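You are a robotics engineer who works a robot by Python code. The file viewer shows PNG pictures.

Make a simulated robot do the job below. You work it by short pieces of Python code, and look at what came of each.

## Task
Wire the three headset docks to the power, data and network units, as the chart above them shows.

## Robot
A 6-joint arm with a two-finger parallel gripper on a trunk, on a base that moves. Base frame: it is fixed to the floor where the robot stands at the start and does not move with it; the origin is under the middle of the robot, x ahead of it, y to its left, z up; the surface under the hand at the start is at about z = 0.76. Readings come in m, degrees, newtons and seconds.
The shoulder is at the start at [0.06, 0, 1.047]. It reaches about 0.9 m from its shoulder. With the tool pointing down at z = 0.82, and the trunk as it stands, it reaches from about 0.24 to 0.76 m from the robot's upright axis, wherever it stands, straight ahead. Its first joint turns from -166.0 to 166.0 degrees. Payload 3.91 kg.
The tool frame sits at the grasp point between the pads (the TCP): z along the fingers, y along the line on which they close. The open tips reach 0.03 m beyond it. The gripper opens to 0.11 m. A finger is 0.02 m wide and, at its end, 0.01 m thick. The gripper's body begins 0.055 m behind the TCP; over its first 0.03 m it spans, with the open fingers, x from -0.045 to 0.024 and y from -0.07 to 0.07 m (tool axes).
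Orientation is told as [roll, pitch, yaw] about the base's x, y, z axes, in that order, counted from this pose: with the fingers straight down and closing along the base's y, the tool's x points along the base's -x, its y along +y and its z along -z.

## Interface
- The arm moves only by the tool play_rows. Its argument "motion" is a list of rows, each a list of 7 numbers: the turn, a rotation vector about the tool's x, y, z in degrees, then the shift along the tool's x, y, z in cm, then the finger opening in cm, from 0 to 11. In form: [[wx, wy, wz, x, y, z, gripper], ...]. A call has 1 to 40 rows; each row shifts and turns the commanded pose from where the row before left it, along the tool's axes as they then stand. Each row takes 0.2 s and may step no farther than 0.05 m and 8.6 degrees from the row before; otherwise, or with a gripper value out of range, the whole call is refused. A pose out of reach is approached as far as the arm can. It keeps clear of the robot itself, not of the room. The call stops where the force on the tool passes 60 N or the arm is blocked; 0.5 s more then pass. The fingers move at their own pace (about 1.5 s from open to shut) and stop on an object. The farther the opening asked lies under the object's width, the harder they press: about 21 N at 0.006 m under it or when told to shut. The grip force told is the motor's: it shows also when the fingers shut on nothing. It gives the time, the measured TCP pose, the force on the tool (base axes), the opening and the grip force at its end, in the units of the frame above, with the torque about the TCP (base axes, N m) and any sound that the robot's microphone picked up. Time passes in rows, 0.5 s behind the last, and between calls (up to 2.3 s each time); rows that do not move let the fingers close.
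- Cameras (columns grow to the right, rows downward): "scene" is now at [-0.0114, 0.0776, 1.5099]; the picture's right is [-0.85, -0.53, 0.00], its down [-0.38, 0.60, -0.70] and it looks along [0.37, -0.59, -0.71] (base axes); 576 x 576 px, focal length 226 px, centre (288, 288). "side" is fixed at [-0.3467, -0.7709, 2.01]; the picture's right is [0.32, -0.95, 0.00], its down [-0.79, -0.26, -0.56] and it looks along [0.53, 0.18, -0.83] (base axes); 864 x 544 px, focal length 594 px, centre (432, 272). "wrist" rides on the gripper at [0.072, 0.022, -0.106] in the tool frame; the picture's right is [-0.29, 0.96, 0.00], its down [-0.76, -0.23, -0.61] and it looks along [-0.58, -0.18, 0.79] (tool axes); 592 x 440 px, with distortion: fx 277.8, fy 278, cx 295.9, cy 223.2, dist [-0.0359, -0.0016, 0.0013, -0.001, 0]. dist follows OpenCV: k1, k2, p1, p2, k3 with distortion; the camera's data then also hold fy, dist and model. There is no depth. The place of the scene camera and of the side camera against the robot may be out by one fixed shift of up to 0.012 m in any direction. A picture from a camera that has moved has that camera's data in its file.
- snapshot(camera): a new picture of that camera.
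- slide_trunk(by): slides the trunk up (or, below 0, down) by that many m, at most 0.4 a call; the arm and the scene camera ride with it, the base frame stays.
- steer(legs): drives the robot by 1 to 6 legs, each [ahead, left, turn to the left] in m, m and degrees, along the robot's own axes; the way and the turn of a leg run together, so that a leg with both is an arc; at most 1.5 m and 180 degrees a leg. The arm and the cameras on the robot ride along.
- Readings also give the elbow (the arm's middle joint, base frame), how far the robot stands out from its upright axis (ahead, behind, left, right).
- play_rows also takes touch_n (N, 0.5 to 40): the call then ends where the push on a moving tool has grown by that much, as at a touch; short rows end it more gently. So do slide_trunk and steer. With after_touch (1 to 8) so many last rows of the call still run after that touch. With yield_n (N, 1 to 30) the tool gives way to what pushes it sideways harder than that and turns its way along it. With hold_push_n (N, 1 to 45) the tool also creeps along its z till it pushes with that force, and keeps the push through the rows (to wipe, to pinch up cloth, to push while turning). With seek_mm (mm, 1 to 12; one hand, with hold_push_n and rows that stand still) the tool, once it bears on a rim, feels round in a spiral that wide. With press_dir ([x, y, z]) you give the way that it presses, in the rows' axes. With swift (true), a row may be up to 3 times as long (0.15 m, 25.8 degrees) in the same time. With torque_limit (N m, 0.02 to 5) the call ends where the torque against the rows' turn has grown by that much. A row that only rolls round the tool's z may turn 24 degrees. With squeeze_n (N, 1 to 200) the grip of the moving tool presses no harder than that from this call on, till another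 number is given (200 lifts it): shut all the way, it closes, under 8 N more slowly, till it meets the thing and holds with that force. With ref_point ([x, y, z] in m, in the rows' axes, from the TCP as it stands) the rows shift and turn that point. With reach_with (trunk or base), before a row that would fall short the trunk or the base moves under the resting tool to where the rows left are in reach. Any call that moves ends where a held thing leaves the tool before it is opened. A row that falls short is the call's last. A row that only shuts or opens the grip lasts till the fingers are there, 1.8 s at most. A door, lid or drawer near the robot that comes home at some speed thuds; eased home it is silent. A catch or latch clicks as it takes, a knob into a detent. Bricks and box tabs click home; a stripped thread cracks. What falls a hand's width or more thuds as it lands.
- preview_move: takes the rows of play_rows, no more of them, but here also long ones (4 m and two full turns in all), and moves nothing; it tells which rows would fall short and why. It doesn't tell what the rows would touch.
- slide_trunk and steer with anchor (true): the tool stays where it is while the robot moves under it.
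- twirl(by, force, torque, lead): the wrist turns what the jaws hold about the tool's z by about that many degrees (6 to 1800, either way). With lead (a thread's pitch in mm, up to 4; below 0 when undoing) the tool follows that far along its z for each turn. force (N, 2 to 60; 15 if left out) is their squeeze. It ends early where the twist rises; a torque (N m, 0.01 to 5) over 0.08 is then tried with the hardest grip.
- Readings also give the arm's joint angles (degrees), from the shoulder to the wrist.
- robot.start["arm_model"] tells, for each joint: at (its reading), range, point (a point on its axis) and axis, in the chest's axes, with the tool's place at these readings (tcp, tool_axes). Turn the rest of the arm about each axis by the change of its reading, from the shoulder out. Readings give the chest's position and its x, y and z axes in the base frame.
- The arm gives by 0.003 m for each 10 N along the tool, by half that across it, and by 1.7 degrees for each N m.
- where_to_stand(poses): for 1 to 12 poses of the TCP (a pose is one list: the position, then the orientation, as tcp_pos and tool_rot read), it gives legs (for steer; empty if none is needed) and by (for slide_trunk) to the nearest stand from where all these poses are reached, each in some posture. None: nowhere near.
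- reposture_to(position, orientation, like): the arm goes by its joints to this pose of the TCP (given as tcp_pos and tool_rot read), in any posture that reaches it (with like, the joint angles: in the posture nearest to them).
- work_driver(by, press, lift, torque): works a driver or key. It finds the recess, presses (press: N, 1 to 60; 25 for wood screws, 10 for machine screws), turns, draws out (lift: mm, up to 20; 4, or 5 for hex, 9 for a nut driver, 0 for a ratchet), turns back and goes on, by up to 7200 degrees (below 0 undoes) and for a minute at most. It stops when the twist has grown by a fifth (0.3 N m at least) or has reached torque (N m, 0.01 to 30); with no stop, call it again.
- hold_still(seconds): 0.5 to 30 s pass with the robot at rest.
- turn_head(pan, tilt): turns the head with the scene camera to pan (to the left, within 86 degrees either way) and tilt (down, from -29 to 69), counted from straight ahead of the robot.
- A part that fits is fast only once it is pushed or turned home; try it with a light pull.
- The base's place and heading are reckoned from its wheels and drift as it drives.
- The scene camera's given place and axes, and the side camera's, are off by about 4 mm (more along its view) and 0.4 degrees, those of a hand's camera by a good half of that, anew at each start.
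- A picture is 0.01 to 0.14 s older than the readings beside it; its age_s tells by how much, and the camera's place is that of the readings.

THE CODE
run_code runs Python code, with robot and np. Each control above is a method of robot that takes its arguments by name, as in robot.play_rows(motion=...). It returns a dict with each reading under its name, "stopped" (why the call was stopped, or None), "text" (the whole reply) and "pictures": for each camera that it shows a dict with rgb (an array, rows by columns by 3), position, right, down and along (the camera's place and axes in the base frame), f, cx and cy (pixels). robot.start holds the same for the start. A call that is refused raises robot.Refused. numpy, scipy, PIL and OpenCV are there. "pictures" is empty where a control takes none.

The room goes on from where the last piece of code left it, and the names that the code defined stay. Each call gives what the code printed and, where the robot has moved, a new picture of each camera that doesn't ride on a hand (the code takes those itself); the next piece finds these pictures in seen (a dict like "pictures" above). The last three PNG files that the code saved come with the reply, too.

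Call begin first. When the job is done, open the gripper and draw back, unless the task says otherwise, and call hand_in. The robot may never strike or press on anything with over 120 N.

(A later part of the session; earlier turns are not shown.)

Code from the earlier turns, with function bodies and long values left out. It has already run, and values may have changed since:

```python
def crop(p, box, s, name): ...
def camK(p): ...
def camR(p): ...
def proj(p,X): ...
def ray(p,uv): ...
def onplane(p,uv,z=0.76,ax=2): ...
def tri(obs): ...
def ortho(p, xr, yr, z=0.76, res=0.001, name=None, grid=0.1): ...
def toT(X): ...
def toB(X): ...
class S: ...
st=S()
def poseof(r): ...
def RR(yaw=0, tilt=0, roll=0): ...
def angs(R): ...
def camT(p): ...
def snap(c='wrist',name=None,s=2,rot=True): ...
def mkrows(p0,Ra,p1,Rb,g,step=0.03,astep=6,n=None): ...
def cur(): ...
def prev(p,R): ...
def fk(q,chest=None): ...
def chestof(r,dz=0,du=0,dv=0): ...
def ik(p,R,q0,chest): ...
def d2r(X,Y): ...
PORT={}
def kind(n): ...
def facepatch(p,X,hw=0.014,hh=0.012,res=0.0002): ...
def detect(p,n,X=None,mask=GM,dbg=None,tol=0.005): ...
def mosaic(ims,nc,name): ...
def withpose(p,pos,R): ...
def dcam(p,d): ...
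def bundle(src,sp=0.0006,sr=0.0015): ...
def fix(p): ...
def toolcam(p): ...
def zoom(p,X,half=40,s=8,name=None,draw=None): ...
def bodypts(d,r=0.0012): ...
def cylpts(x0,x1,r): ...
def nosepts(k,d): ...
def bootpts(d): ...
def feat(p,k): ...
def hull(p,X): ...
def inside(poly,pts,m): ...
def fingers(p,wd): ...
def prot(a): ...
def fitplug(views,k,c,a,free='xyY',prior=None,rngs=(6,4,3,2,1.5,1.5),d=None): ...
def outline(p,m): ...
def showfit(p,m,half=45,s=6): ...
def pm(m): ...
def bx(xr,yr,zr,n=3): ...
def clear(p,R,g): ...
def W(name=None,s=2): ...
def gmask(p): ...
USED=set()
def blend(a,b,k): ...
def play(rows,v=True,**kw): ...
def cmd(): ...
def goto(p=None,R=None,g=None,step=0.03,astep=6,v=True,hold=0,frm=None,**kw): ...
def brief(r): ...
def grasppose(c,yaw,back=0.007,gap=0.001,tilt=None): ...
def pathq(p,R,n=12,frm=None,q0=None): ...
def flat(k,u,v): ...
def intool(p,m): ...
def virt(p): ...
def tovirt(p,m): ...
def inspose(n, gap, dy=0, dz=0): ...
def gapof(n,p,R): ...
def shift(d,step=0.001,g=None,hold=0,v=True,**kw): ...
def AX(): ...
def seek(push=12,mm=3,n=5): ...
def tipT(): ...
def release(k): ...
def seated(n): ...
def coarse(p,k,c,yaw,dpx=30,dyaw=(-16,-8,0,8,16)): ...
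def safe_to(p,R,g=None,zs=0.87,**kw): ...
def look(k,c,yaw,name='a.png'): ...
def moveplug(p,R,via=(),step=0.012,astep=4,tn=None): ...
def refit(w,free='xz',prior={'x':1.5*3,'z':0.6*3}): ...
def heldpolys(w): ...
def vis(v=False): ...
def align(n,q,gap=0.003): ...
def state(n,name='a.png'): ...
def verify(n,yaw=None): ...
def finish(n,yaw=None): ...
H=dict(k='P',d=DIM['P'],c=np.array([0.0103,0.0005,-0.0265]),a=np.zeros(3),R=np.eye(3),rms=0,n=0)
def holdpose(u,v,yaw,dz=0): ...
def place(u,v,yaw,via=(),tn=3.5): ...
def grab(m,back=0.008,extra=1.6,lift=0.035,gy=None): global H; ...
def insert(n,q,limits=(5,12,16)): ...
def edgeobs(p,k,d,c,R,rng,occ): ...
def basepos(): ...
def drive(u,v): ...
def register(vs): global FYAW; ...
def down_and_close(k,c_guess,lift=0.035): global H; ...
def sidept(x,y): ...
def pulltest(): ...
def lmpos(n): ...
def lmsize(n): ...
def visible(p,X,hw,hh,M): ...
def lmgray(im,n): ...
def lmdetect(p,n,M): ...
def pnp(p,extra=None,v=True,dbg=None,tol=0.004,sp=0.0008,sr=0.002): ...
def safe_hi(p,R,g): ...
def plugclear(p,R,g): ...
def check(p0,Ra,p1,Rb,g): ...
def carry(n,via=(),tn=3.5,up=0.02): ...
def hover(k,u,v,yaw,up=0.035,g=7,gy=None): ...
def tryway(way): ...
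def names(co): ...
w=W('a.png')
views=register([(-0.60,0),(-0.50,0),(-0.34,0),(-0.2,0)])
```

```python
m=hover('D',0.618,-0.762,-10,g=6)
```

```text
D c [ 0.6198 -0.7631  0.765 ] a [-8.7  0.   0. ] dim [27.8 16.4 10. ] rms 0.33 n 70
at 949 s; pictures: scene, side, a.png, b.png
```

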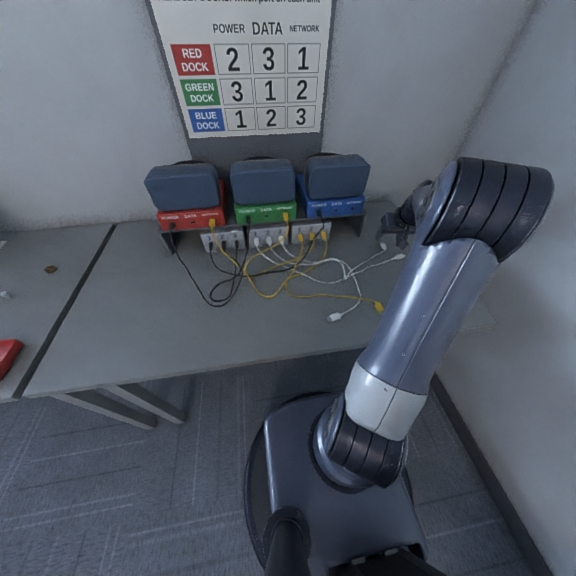

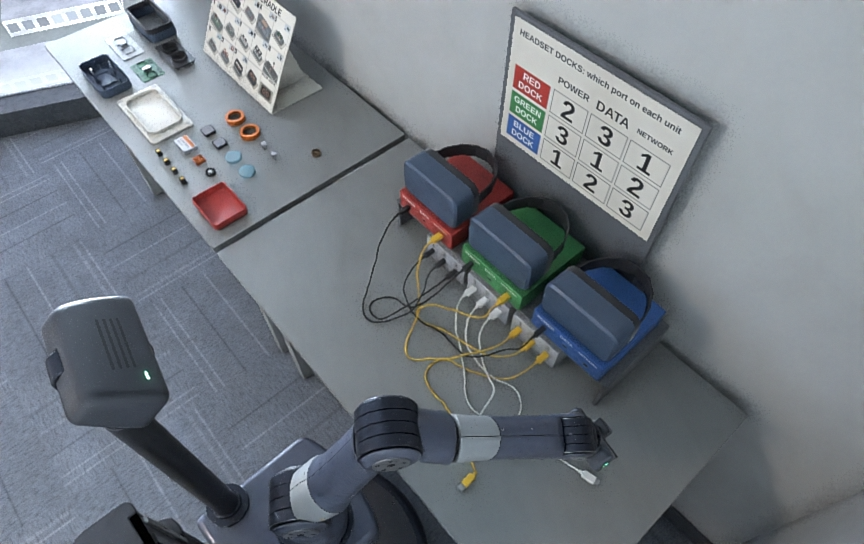

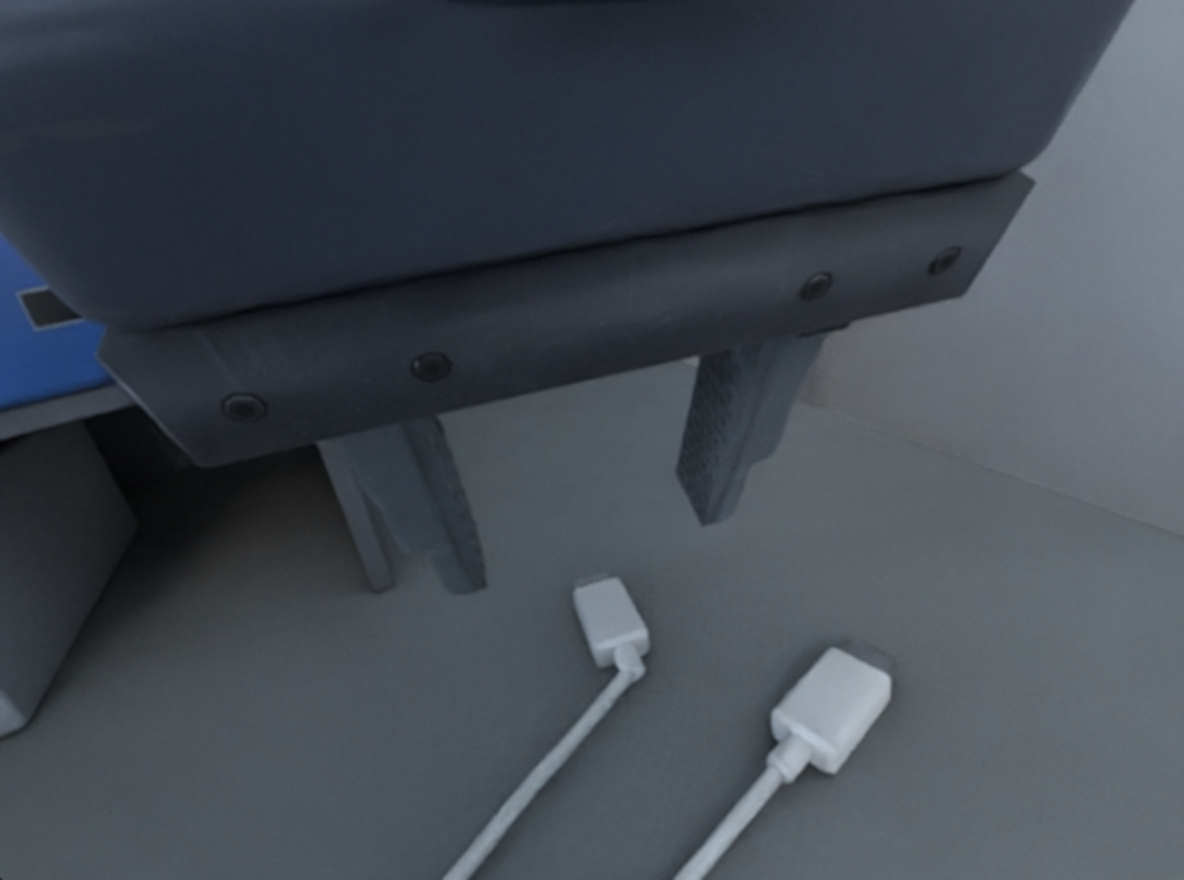

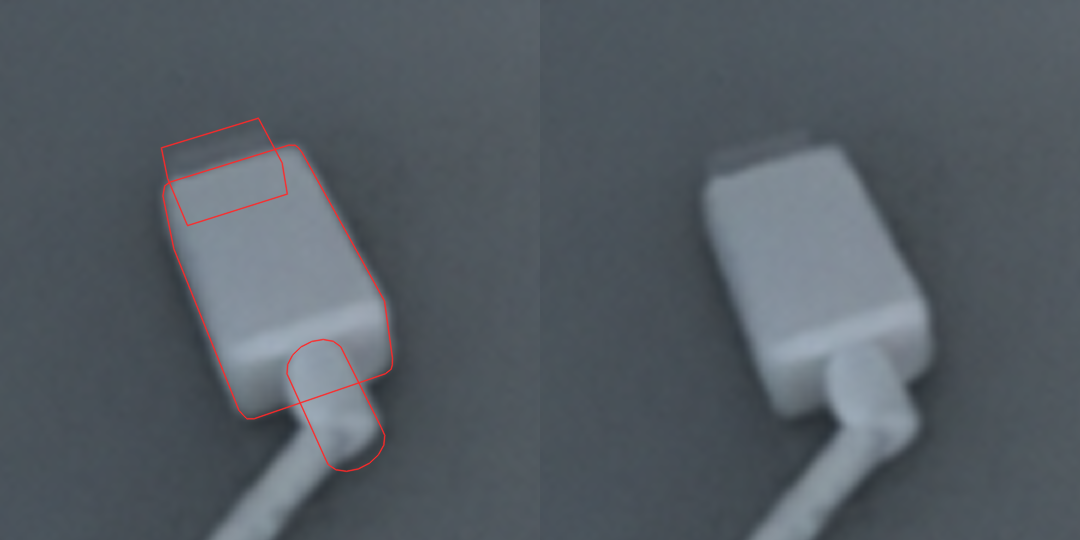

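```python
grab(m); print(H['c'], st.r['gripper_width'])
VIA=[holdpose(0.56,-0.72,-5,0.10),holdpose(0.49,-0.58,0,0.18),holdpose(0.48,-0.40,0,0.20)]
moveplug(*VIA[-1],via=VIA[:-1],tn=3.5); print(brief(st.r)); w=W('a.png')
```

```text
p=[ 0.6047 -0.7596  0.7914] ang=[-8.5 30.2  0. ] F=[-0.4 -0.1  0.2] w=0.0326 gf=0.1 | stopped in row 9: the force on the tool changed by as much as was asked; the commanded pose now lies on the row's line, as far along as the tool got
D c [ 0.0135 -0.0016 -0.0265] a [-2.3  0.   0. ] dim [27.8 16.4 10. ] rms 0.58 n 69
p=[ 0.6053 -0.7596  0.7911] ang=[-8.6 30.  -0.1] F=[-0.5 -0.1  0.8] w=0.0159 gf=21.1 | mean force: [0.34, 0.52, 0.7]
inhand [-0.1  0.   0.1] D c [ 0.0134  0.0005 -0.0264] a [0. 0. 0.] dim [27.8 16.4 10. ] rms 0.24 n 14
z 0.7913
[ 0.0135  0.0005 -0.0265] 0.0159
p=[ 0.4679 -0.402   0.9938] ang=[ 0.2 29.9  0. ] F=[-0.  -0.1  0.5] w=0.0159 gf=21.1
at 976 s; pictures: scene, side, b.png, c.png, a.png
```

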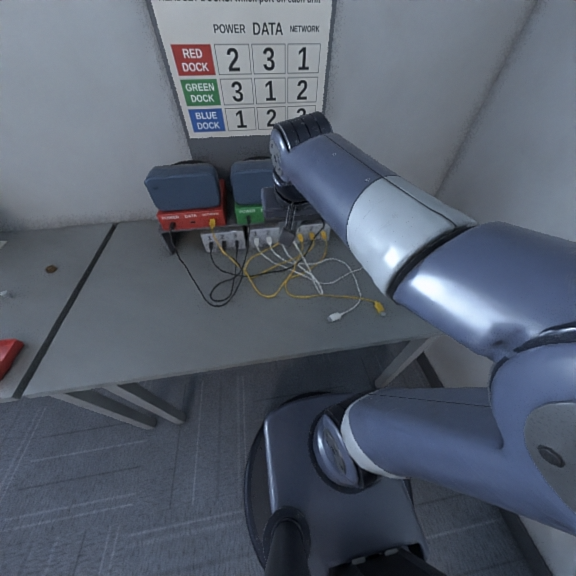

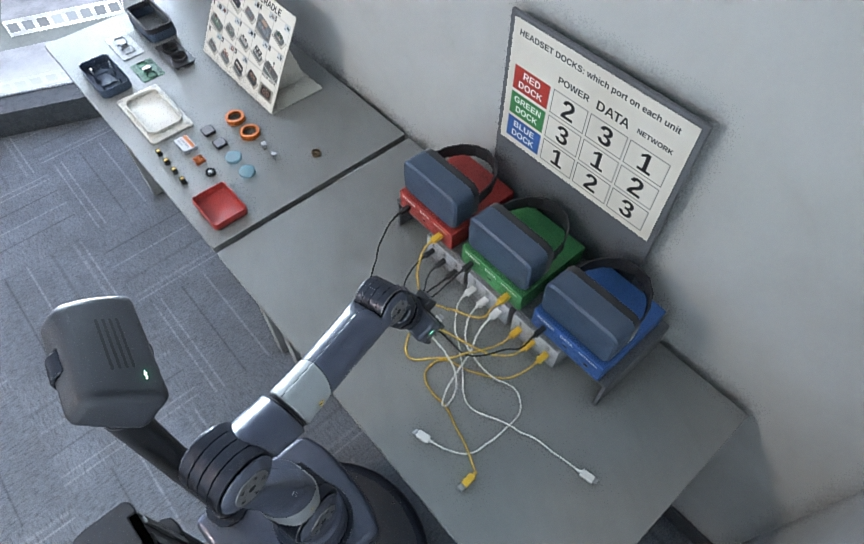

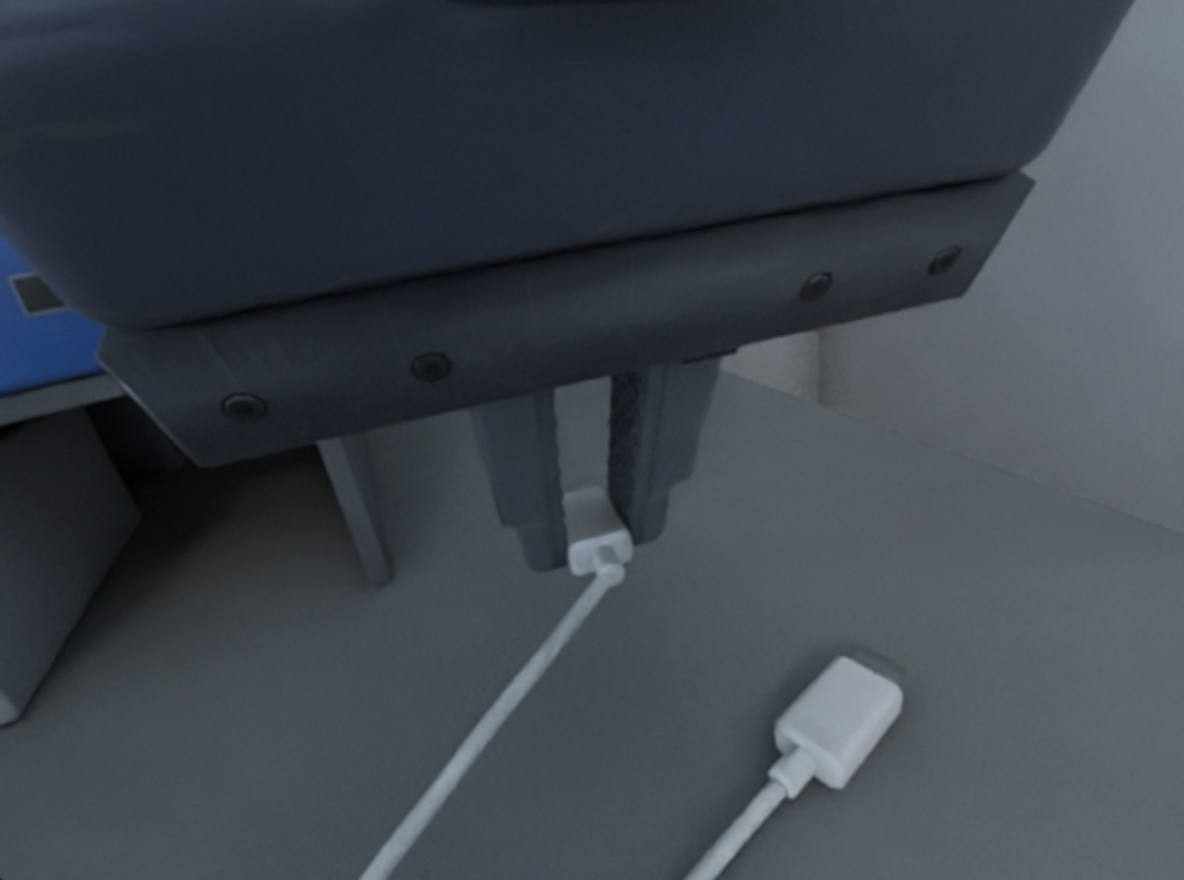

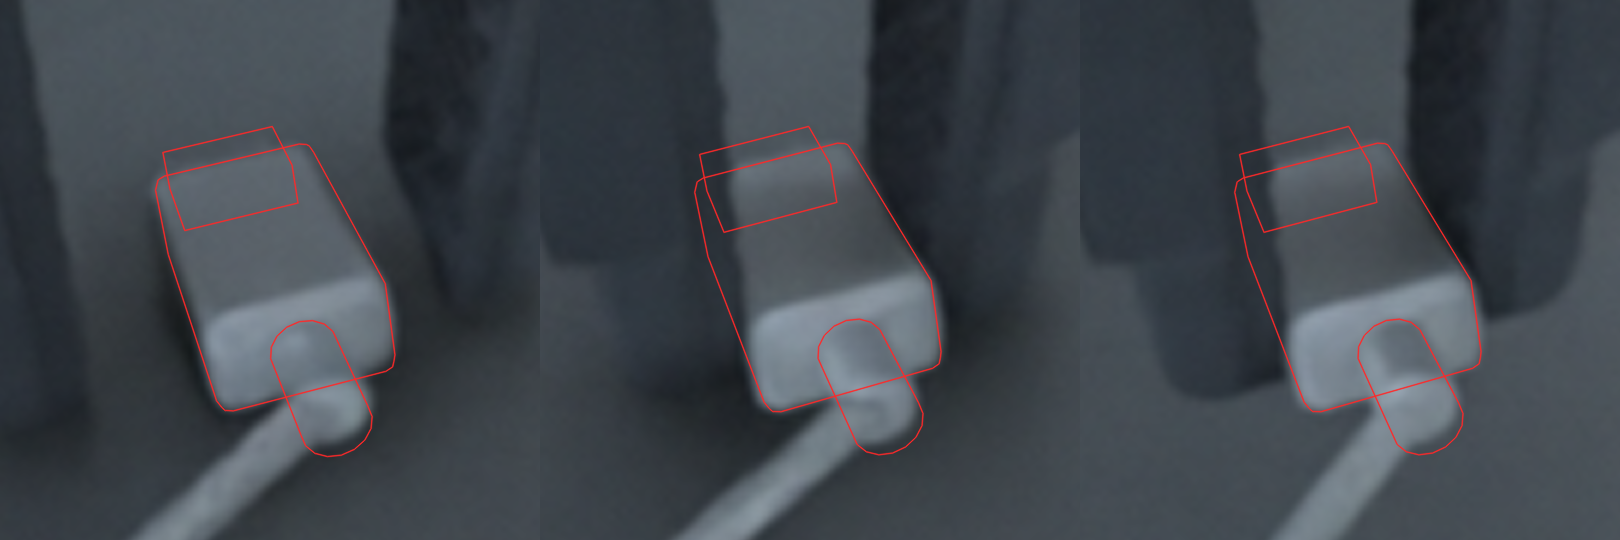

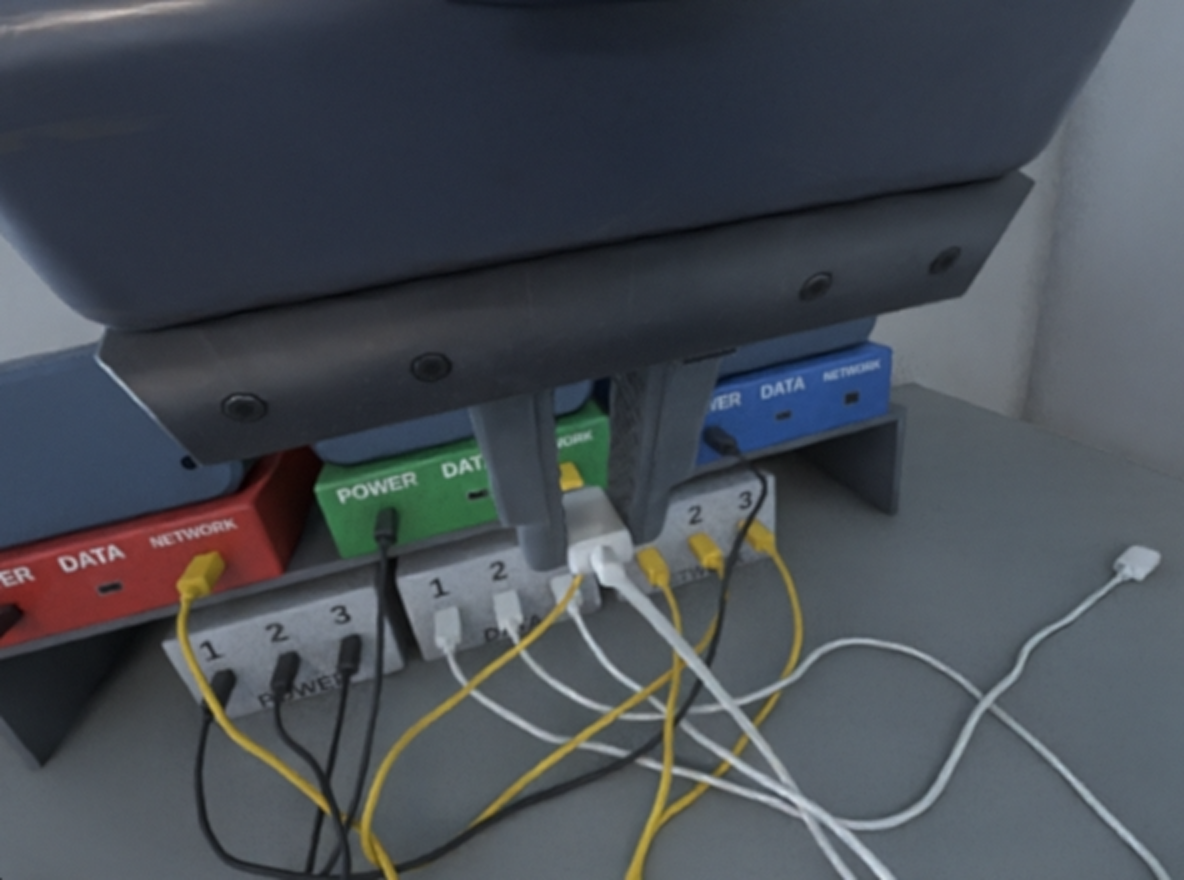

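```python
VIA=[holdpose(0.52,-0.27,0,0.18),holdpose(0.57,-0.16,0,0.16)]
tryway(VIA+[inspose('rD',0.015,0.008),inspose('rD',-0.012,0)])
q,h=carry('rD',via=VIA)
```

```text
[ 0.5065 -0.2705  0.9715] [-0. 30.  0.] [-31.  12.   0.  80. -18.  63.  37.   0.] j5 62..63 j7max 37 j4max 18 elbow 90 err 0.00
[ 0.5565 -0.1605  0.9515] [-0. 30.  0.] [-39.  29.   0.  62. -21.  67.  45.   0.] j5 63..67 j7max 45 j4max 21 elbow 78 err 0.00
[ 0.626  -0.1306  0.91  ] [ 0. 30.  0.] [-36.  42.   0.  48. -20.  66.  42.   0.] j5 66..67 j7max 44 j4max 20 elbow 60 err 0.00
[ 0.653  -0.1385  0.91  ] [ 0. 30.  0.] [-34.  45.   0.  43. -18.  68.  39.   0.] j5 67..68 j7max 42 j4max 19 elbow 48 err 0.00
p=[ 0.6267 -0.1307  0.9095] ang=[ 0.2 29.8  0.1] F=[ 0.6 -0.  -0.5] w=0.0159 gf=21.2 | mean force: [-0.19, -0.19, -0.25]
pnp gD #P2 #D1 #D2 d [-0.  -0.6 -0.1] [-0.08  0.1  -0.02] res [0.2 0.1 0.2 0.6]
inhand [-0.7  0.   0.4] D c [ 0.0128  0.0005 -0.0261] a [0. 0. 0.] dim [27.8 16.4 10. ] rms 0.50 n 17
at 993 s; pictures: scene, side, a.png, b.png
```

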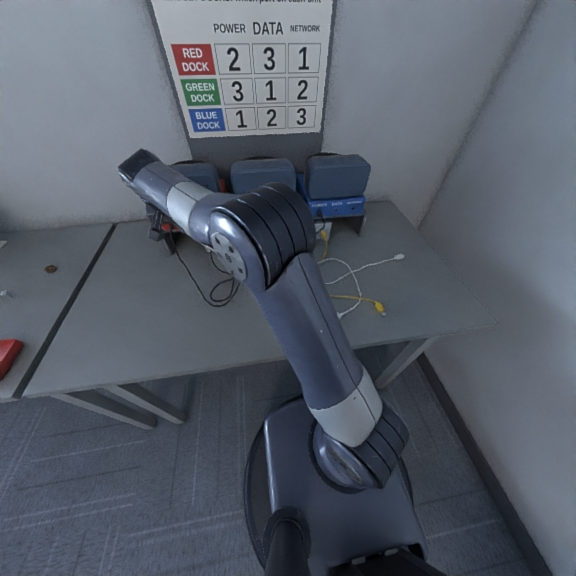

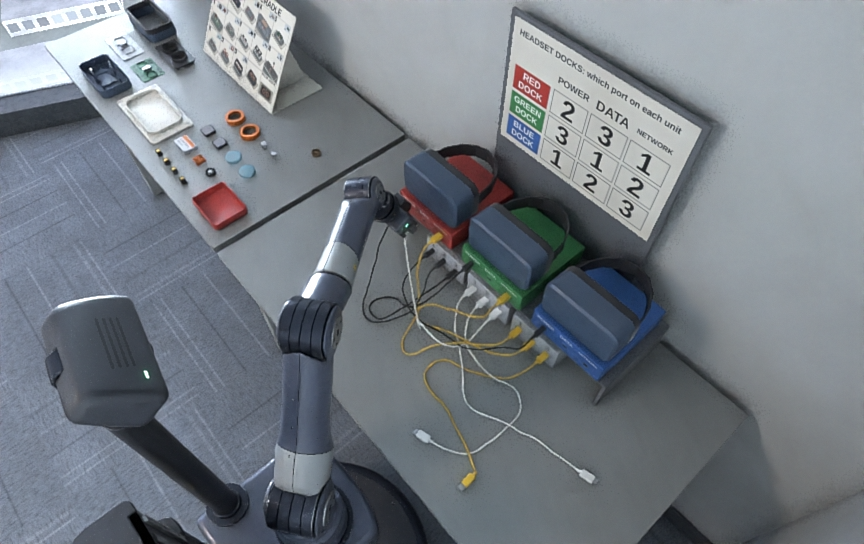

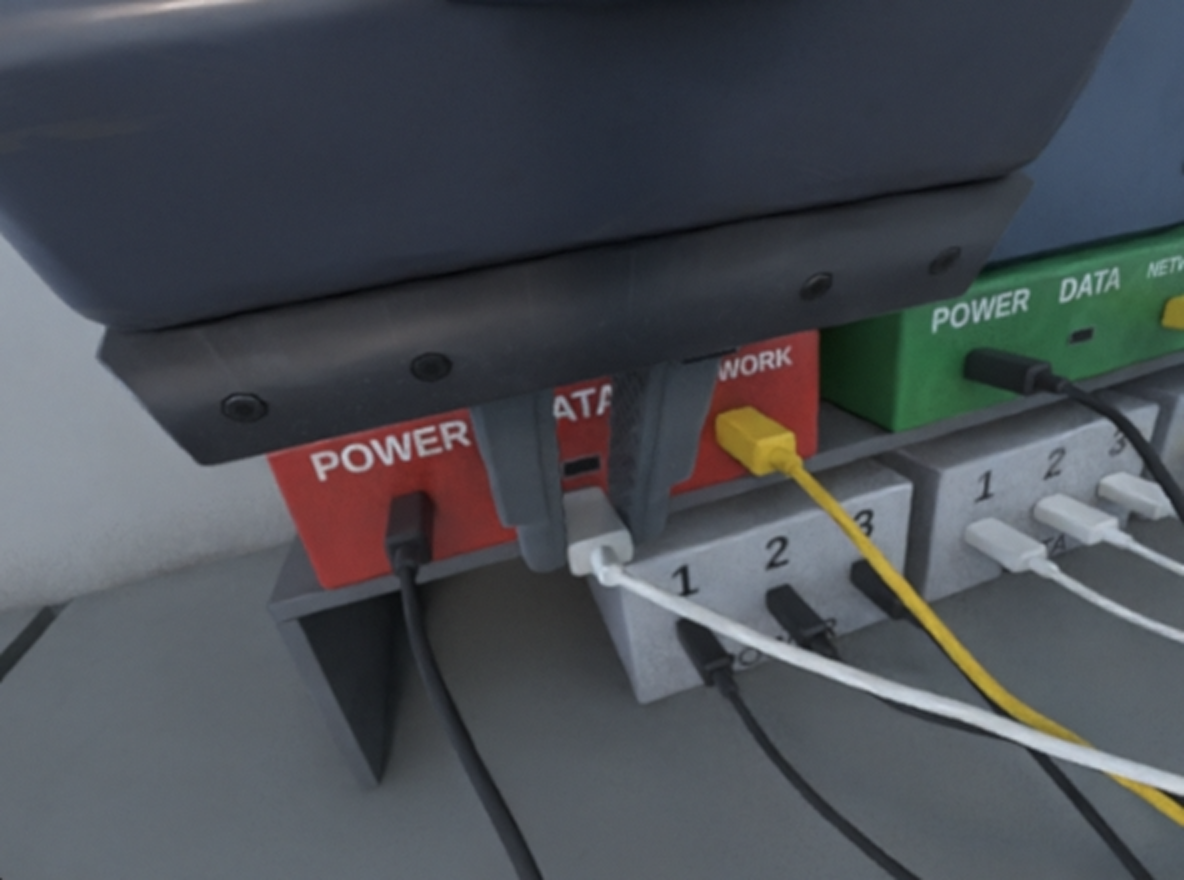

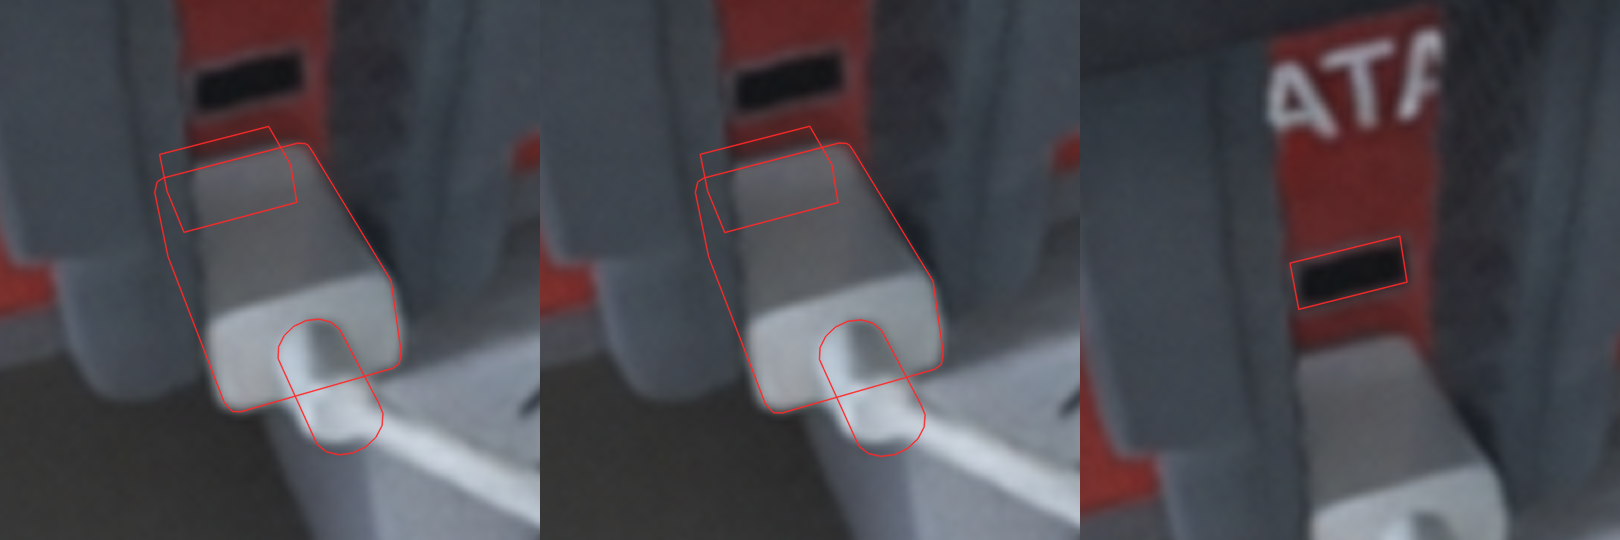

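```python
ok=insert('rD',q); print(ok)
if ok: finish('rD')
```

```text
align [-2.6  0.2  1. ] [ 0.3 30.1 -0.1] 6
align [-2.2 -0.1 -0. ] [ 0.1 30.   0.1] 6
p=[ 0.6446 -0.1375  0.9096] ang=[ 0.  30.2  0.2] F=[ 1.2 -0.6 -0.3] w=0.0159 gf=21.1 | stopped in row 12: the force on the tool changed by as much as was asked; the commanded pose now lies on the row's line, as far along as the tool got
tip in port [ 3.4 -0.5 -0.3] [ 0.  30.   0.1]
p=[ 0.6504 -0.1387  0.911 ] ang=[ 0.1 29.7  0.2] F=[-2.7  0.6 -1.1] w=0.0159 gf=20.8 | heard: snap | stopped in row 15: the force on the tool changed by as much as was asked; the commanded pose now lies on the row's line, as far along as the tool got
tip in port [ 9.8 -0.6 -0.2] [ 0.2 29.6  0.2]
tip in port [ 9.7 -0.5 -0.2] [ 0.2 29.6  0.2]
True
p=[ 0.6503 -0.1387  0.9109] ang=[ 0.  29.9  0.3] F=[ 1.9 -0.2 -0.2] w=0.0159 gf=21.1 | stopped in row 4: the force on the tool changed by as much as was asked; the commanded pose now lies on the row's line, as far along as the tool got
p=[ 0.6502 -0.1387  0.9109] ang=[-0.  29.9  0.2] F=[2.1 0.  0.1] w=0.0159 gf=20.5 | stopped in row 5: the force on the tool changed by as much as was asked; the commanded pose now lies on the row's line, as far along as the tool got
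pull: stopped True moved mm [-0.  0. -0.] F [2.1 0.  0.1]
p=[ 0.6402 -0.1377  0.9458] ang=[-0.1 30.2  0. ] F=[ 1.   0.5 -0.4] w=0.0261 gf=0.0
pnp #P1 #rD #rN d [-0.2 -0.7 -0.1] [-0.01 -0.01 -0.03] res [0.1 0.  0.1]
rD off seat mm [-0.   0.   0.5] pitch 1.1 55
at 1010 s; pictures: scene, side, a.png, b.png
```

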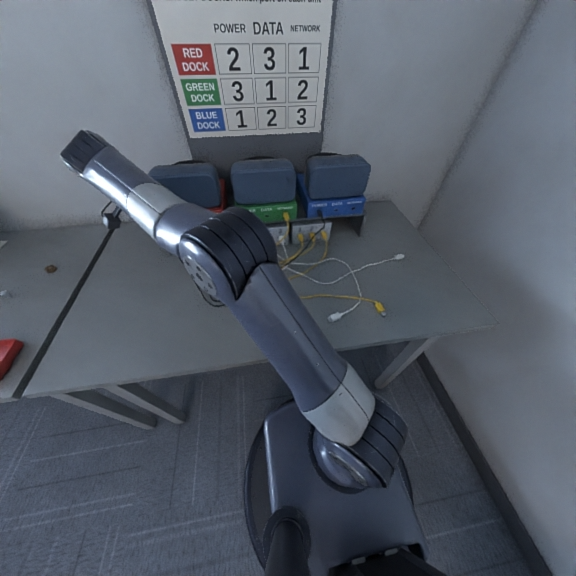

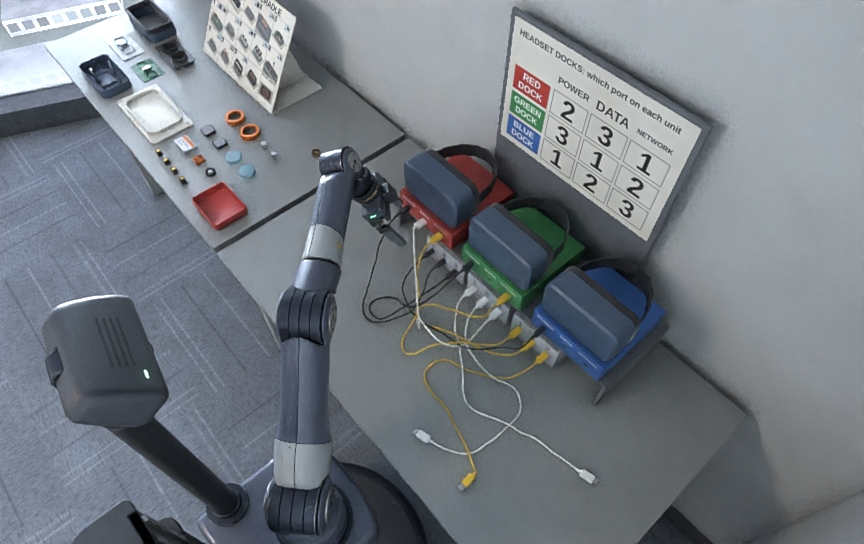

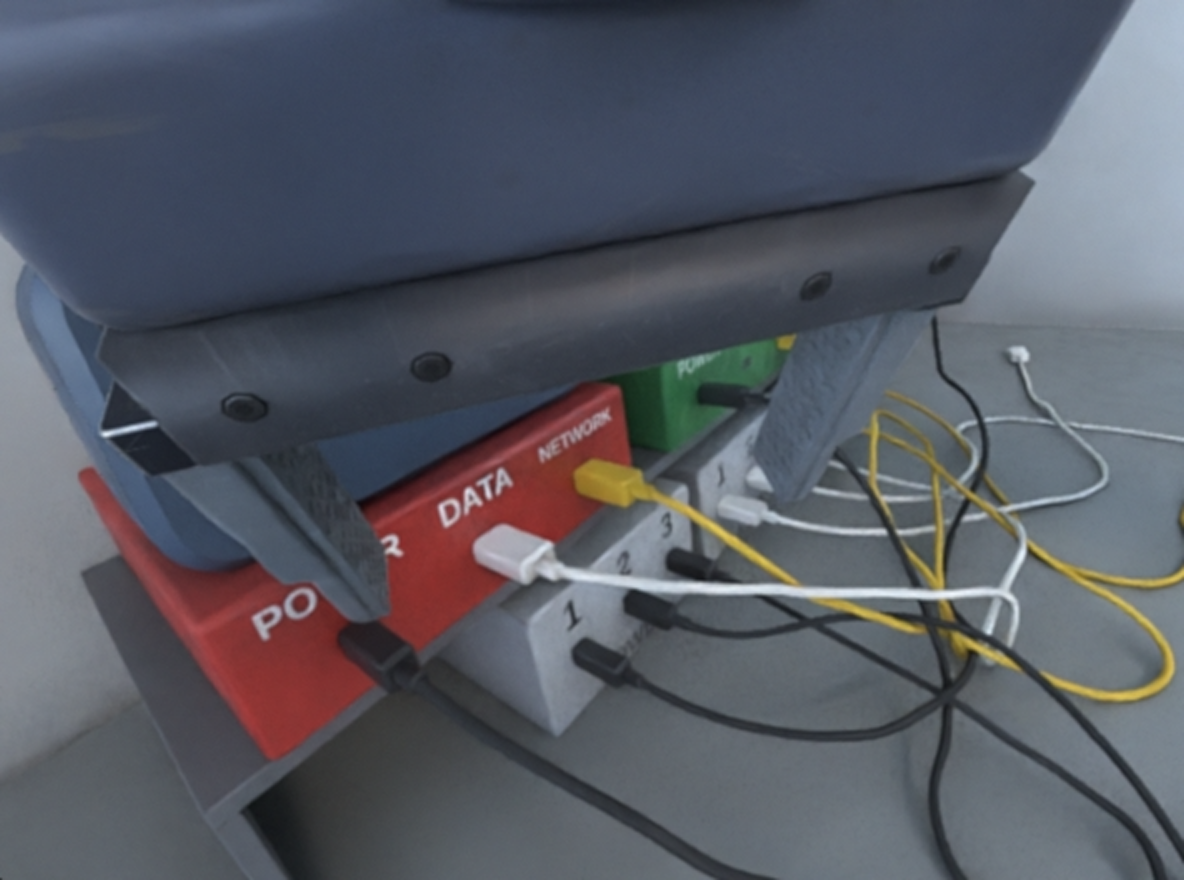

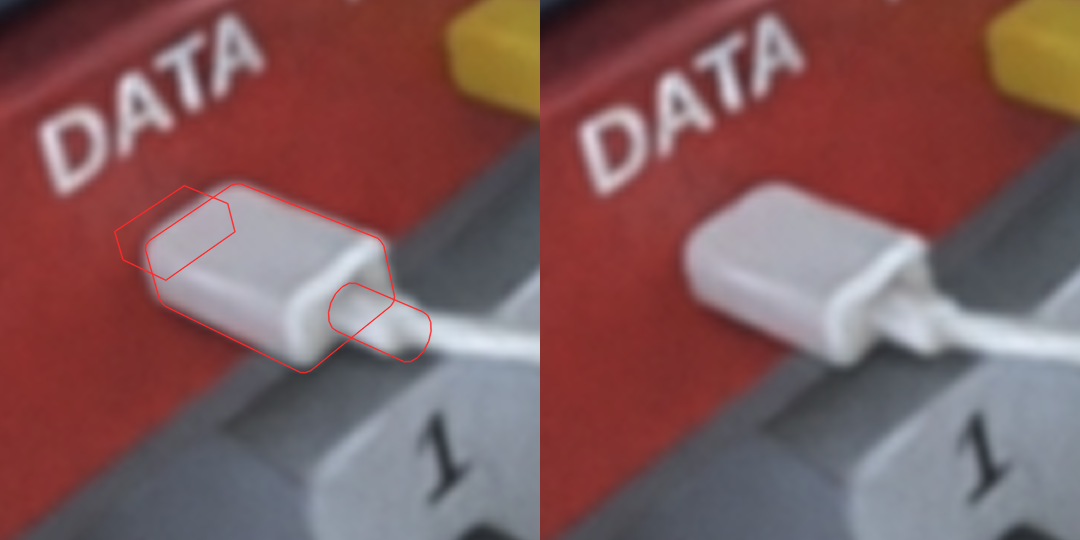

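```python
safe_to([0.52,-0.30,0.98],RR(-20,30),g=7,zs=0.97)
m=hover('D',0.563,-0.797,-78,g=6)
```

```text
D c [ 0.5608 -0.7916  0.765 ] a [-75.   0.   0.] dim [27.8 16.4 10. ] rms 0.32 n 76
at 1019 s; pictures: scene, side, a.png, b.png
```

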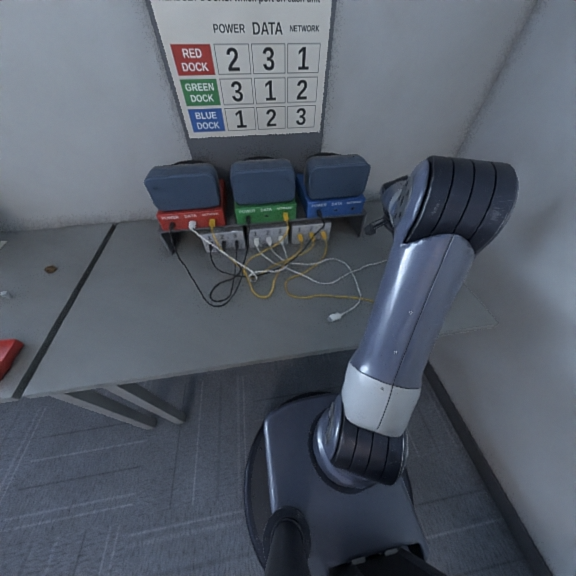

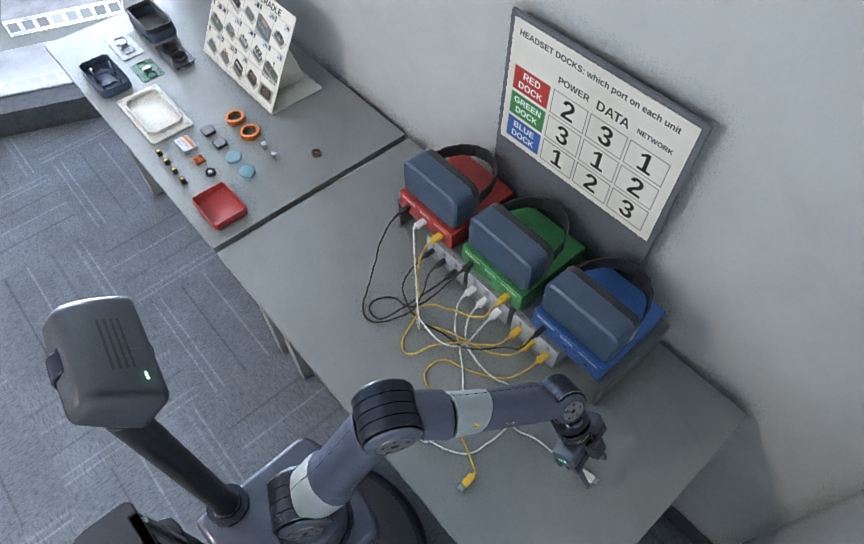

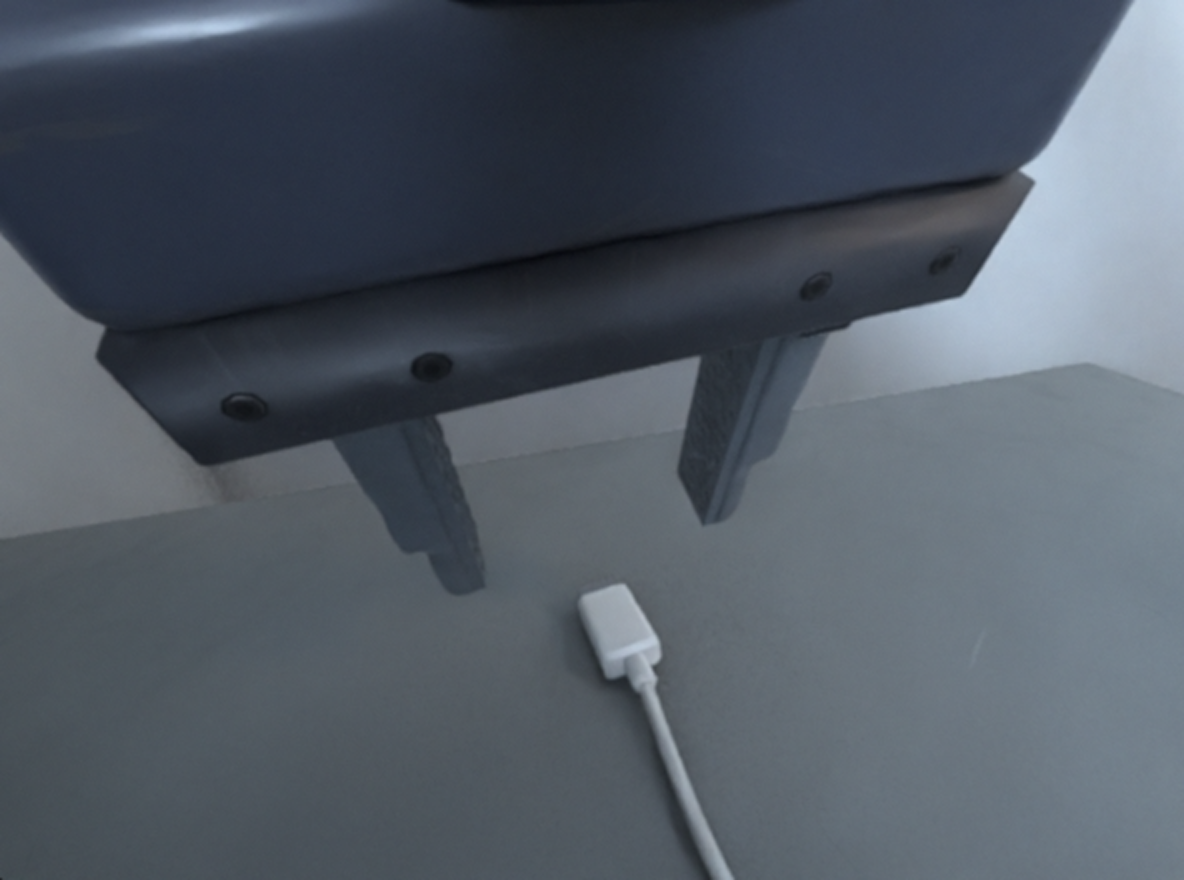

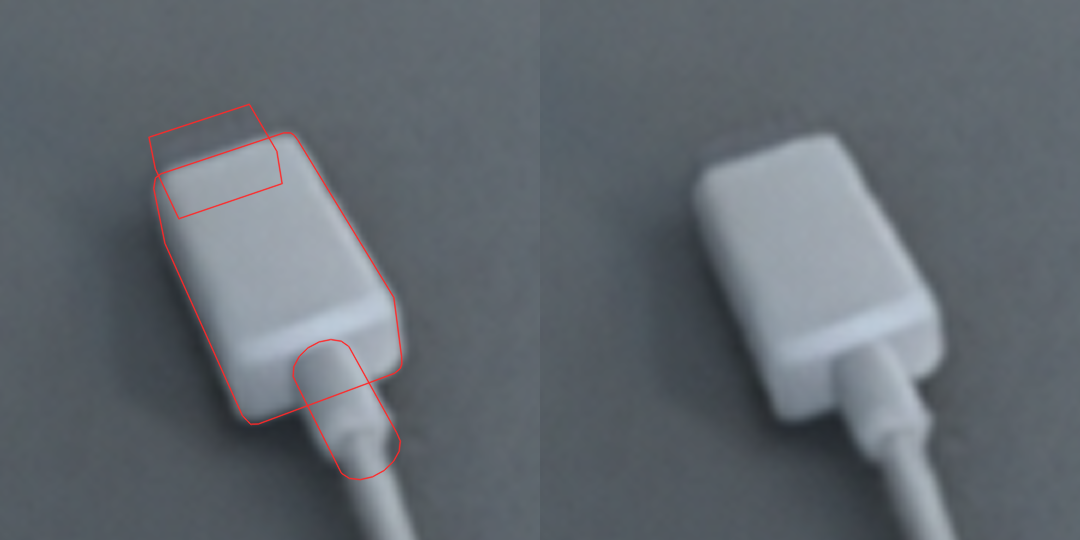

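```python
grab(m); print(H['c'], st.r['gripper_width'])
VIA=[holdpose(0.54,-0.72,-50,0.10),holdpose(0.52,-0.58,-15,0.19),holdpose(0.54,-0.42,0,0.21),holdpose(0.58,-0.36,0,0.17)]
q,h=carry('gD',via=VIA)
```

```text
p=[ 0.5578 -0.7773  0.7909] ang=[-75.   30.1   0. ] F=[ 0.5 -0.9  0.7] w=0.0323 gf=0.3 | stopped in row 10: the force on the tool changed by as much as was asked; the commanded pose now lies on the row's line, as far along as the tool got
D c [ 0.0151 -0.0012 -0.0265] a [0.1 0.  0. ] dim [27.8 16.4 10. ] rms 0.27 n 68
p=[ 0.5577 -0.7778  0.7909] ang=[-75.   30.1   0. ] F=[0.5 1.8 2.2] w=0.0159 gf=21.3 | mean force: [0.27, 0.65, 1.62]
inhand [ 0.9  0.  -0.3] D c [ 0.0161  0.0005 -0.0268] a [0. 0. 0.] dim [27.8 16.4 10. ] rms 0.19 n 12
z 0.7910
[ 0.0151  0.0005 -0.0265] 0.0159
p=[ 0.6273 -0.355   0.909 ] ang=[ 0.1 30.1 -0.2] F=[ 0.7  0.3 -1.1] w=0.0159 gf=21.2 | mean force: [0.25, 0.0, -0.09]
pnp bD #P1 #P2 #P3 #D1 #D3 #N2 #N3 #bD d [ 0.1 -0.4  1.2] [-0.01  0.   -0.07] res [0.  0.  0.1 0.1 0.1 0.  0.1 0.1 0. ]
inhand [ 0.5  0.  -0. ] D c [ 0.0156  0.0005 -0.0265] a [0. 0. 0.] dim [27.8 16.4 10. ] rms 0.17 n 12
at 1053 s; pictures: scene, side, c.png, a.png, b.png
```

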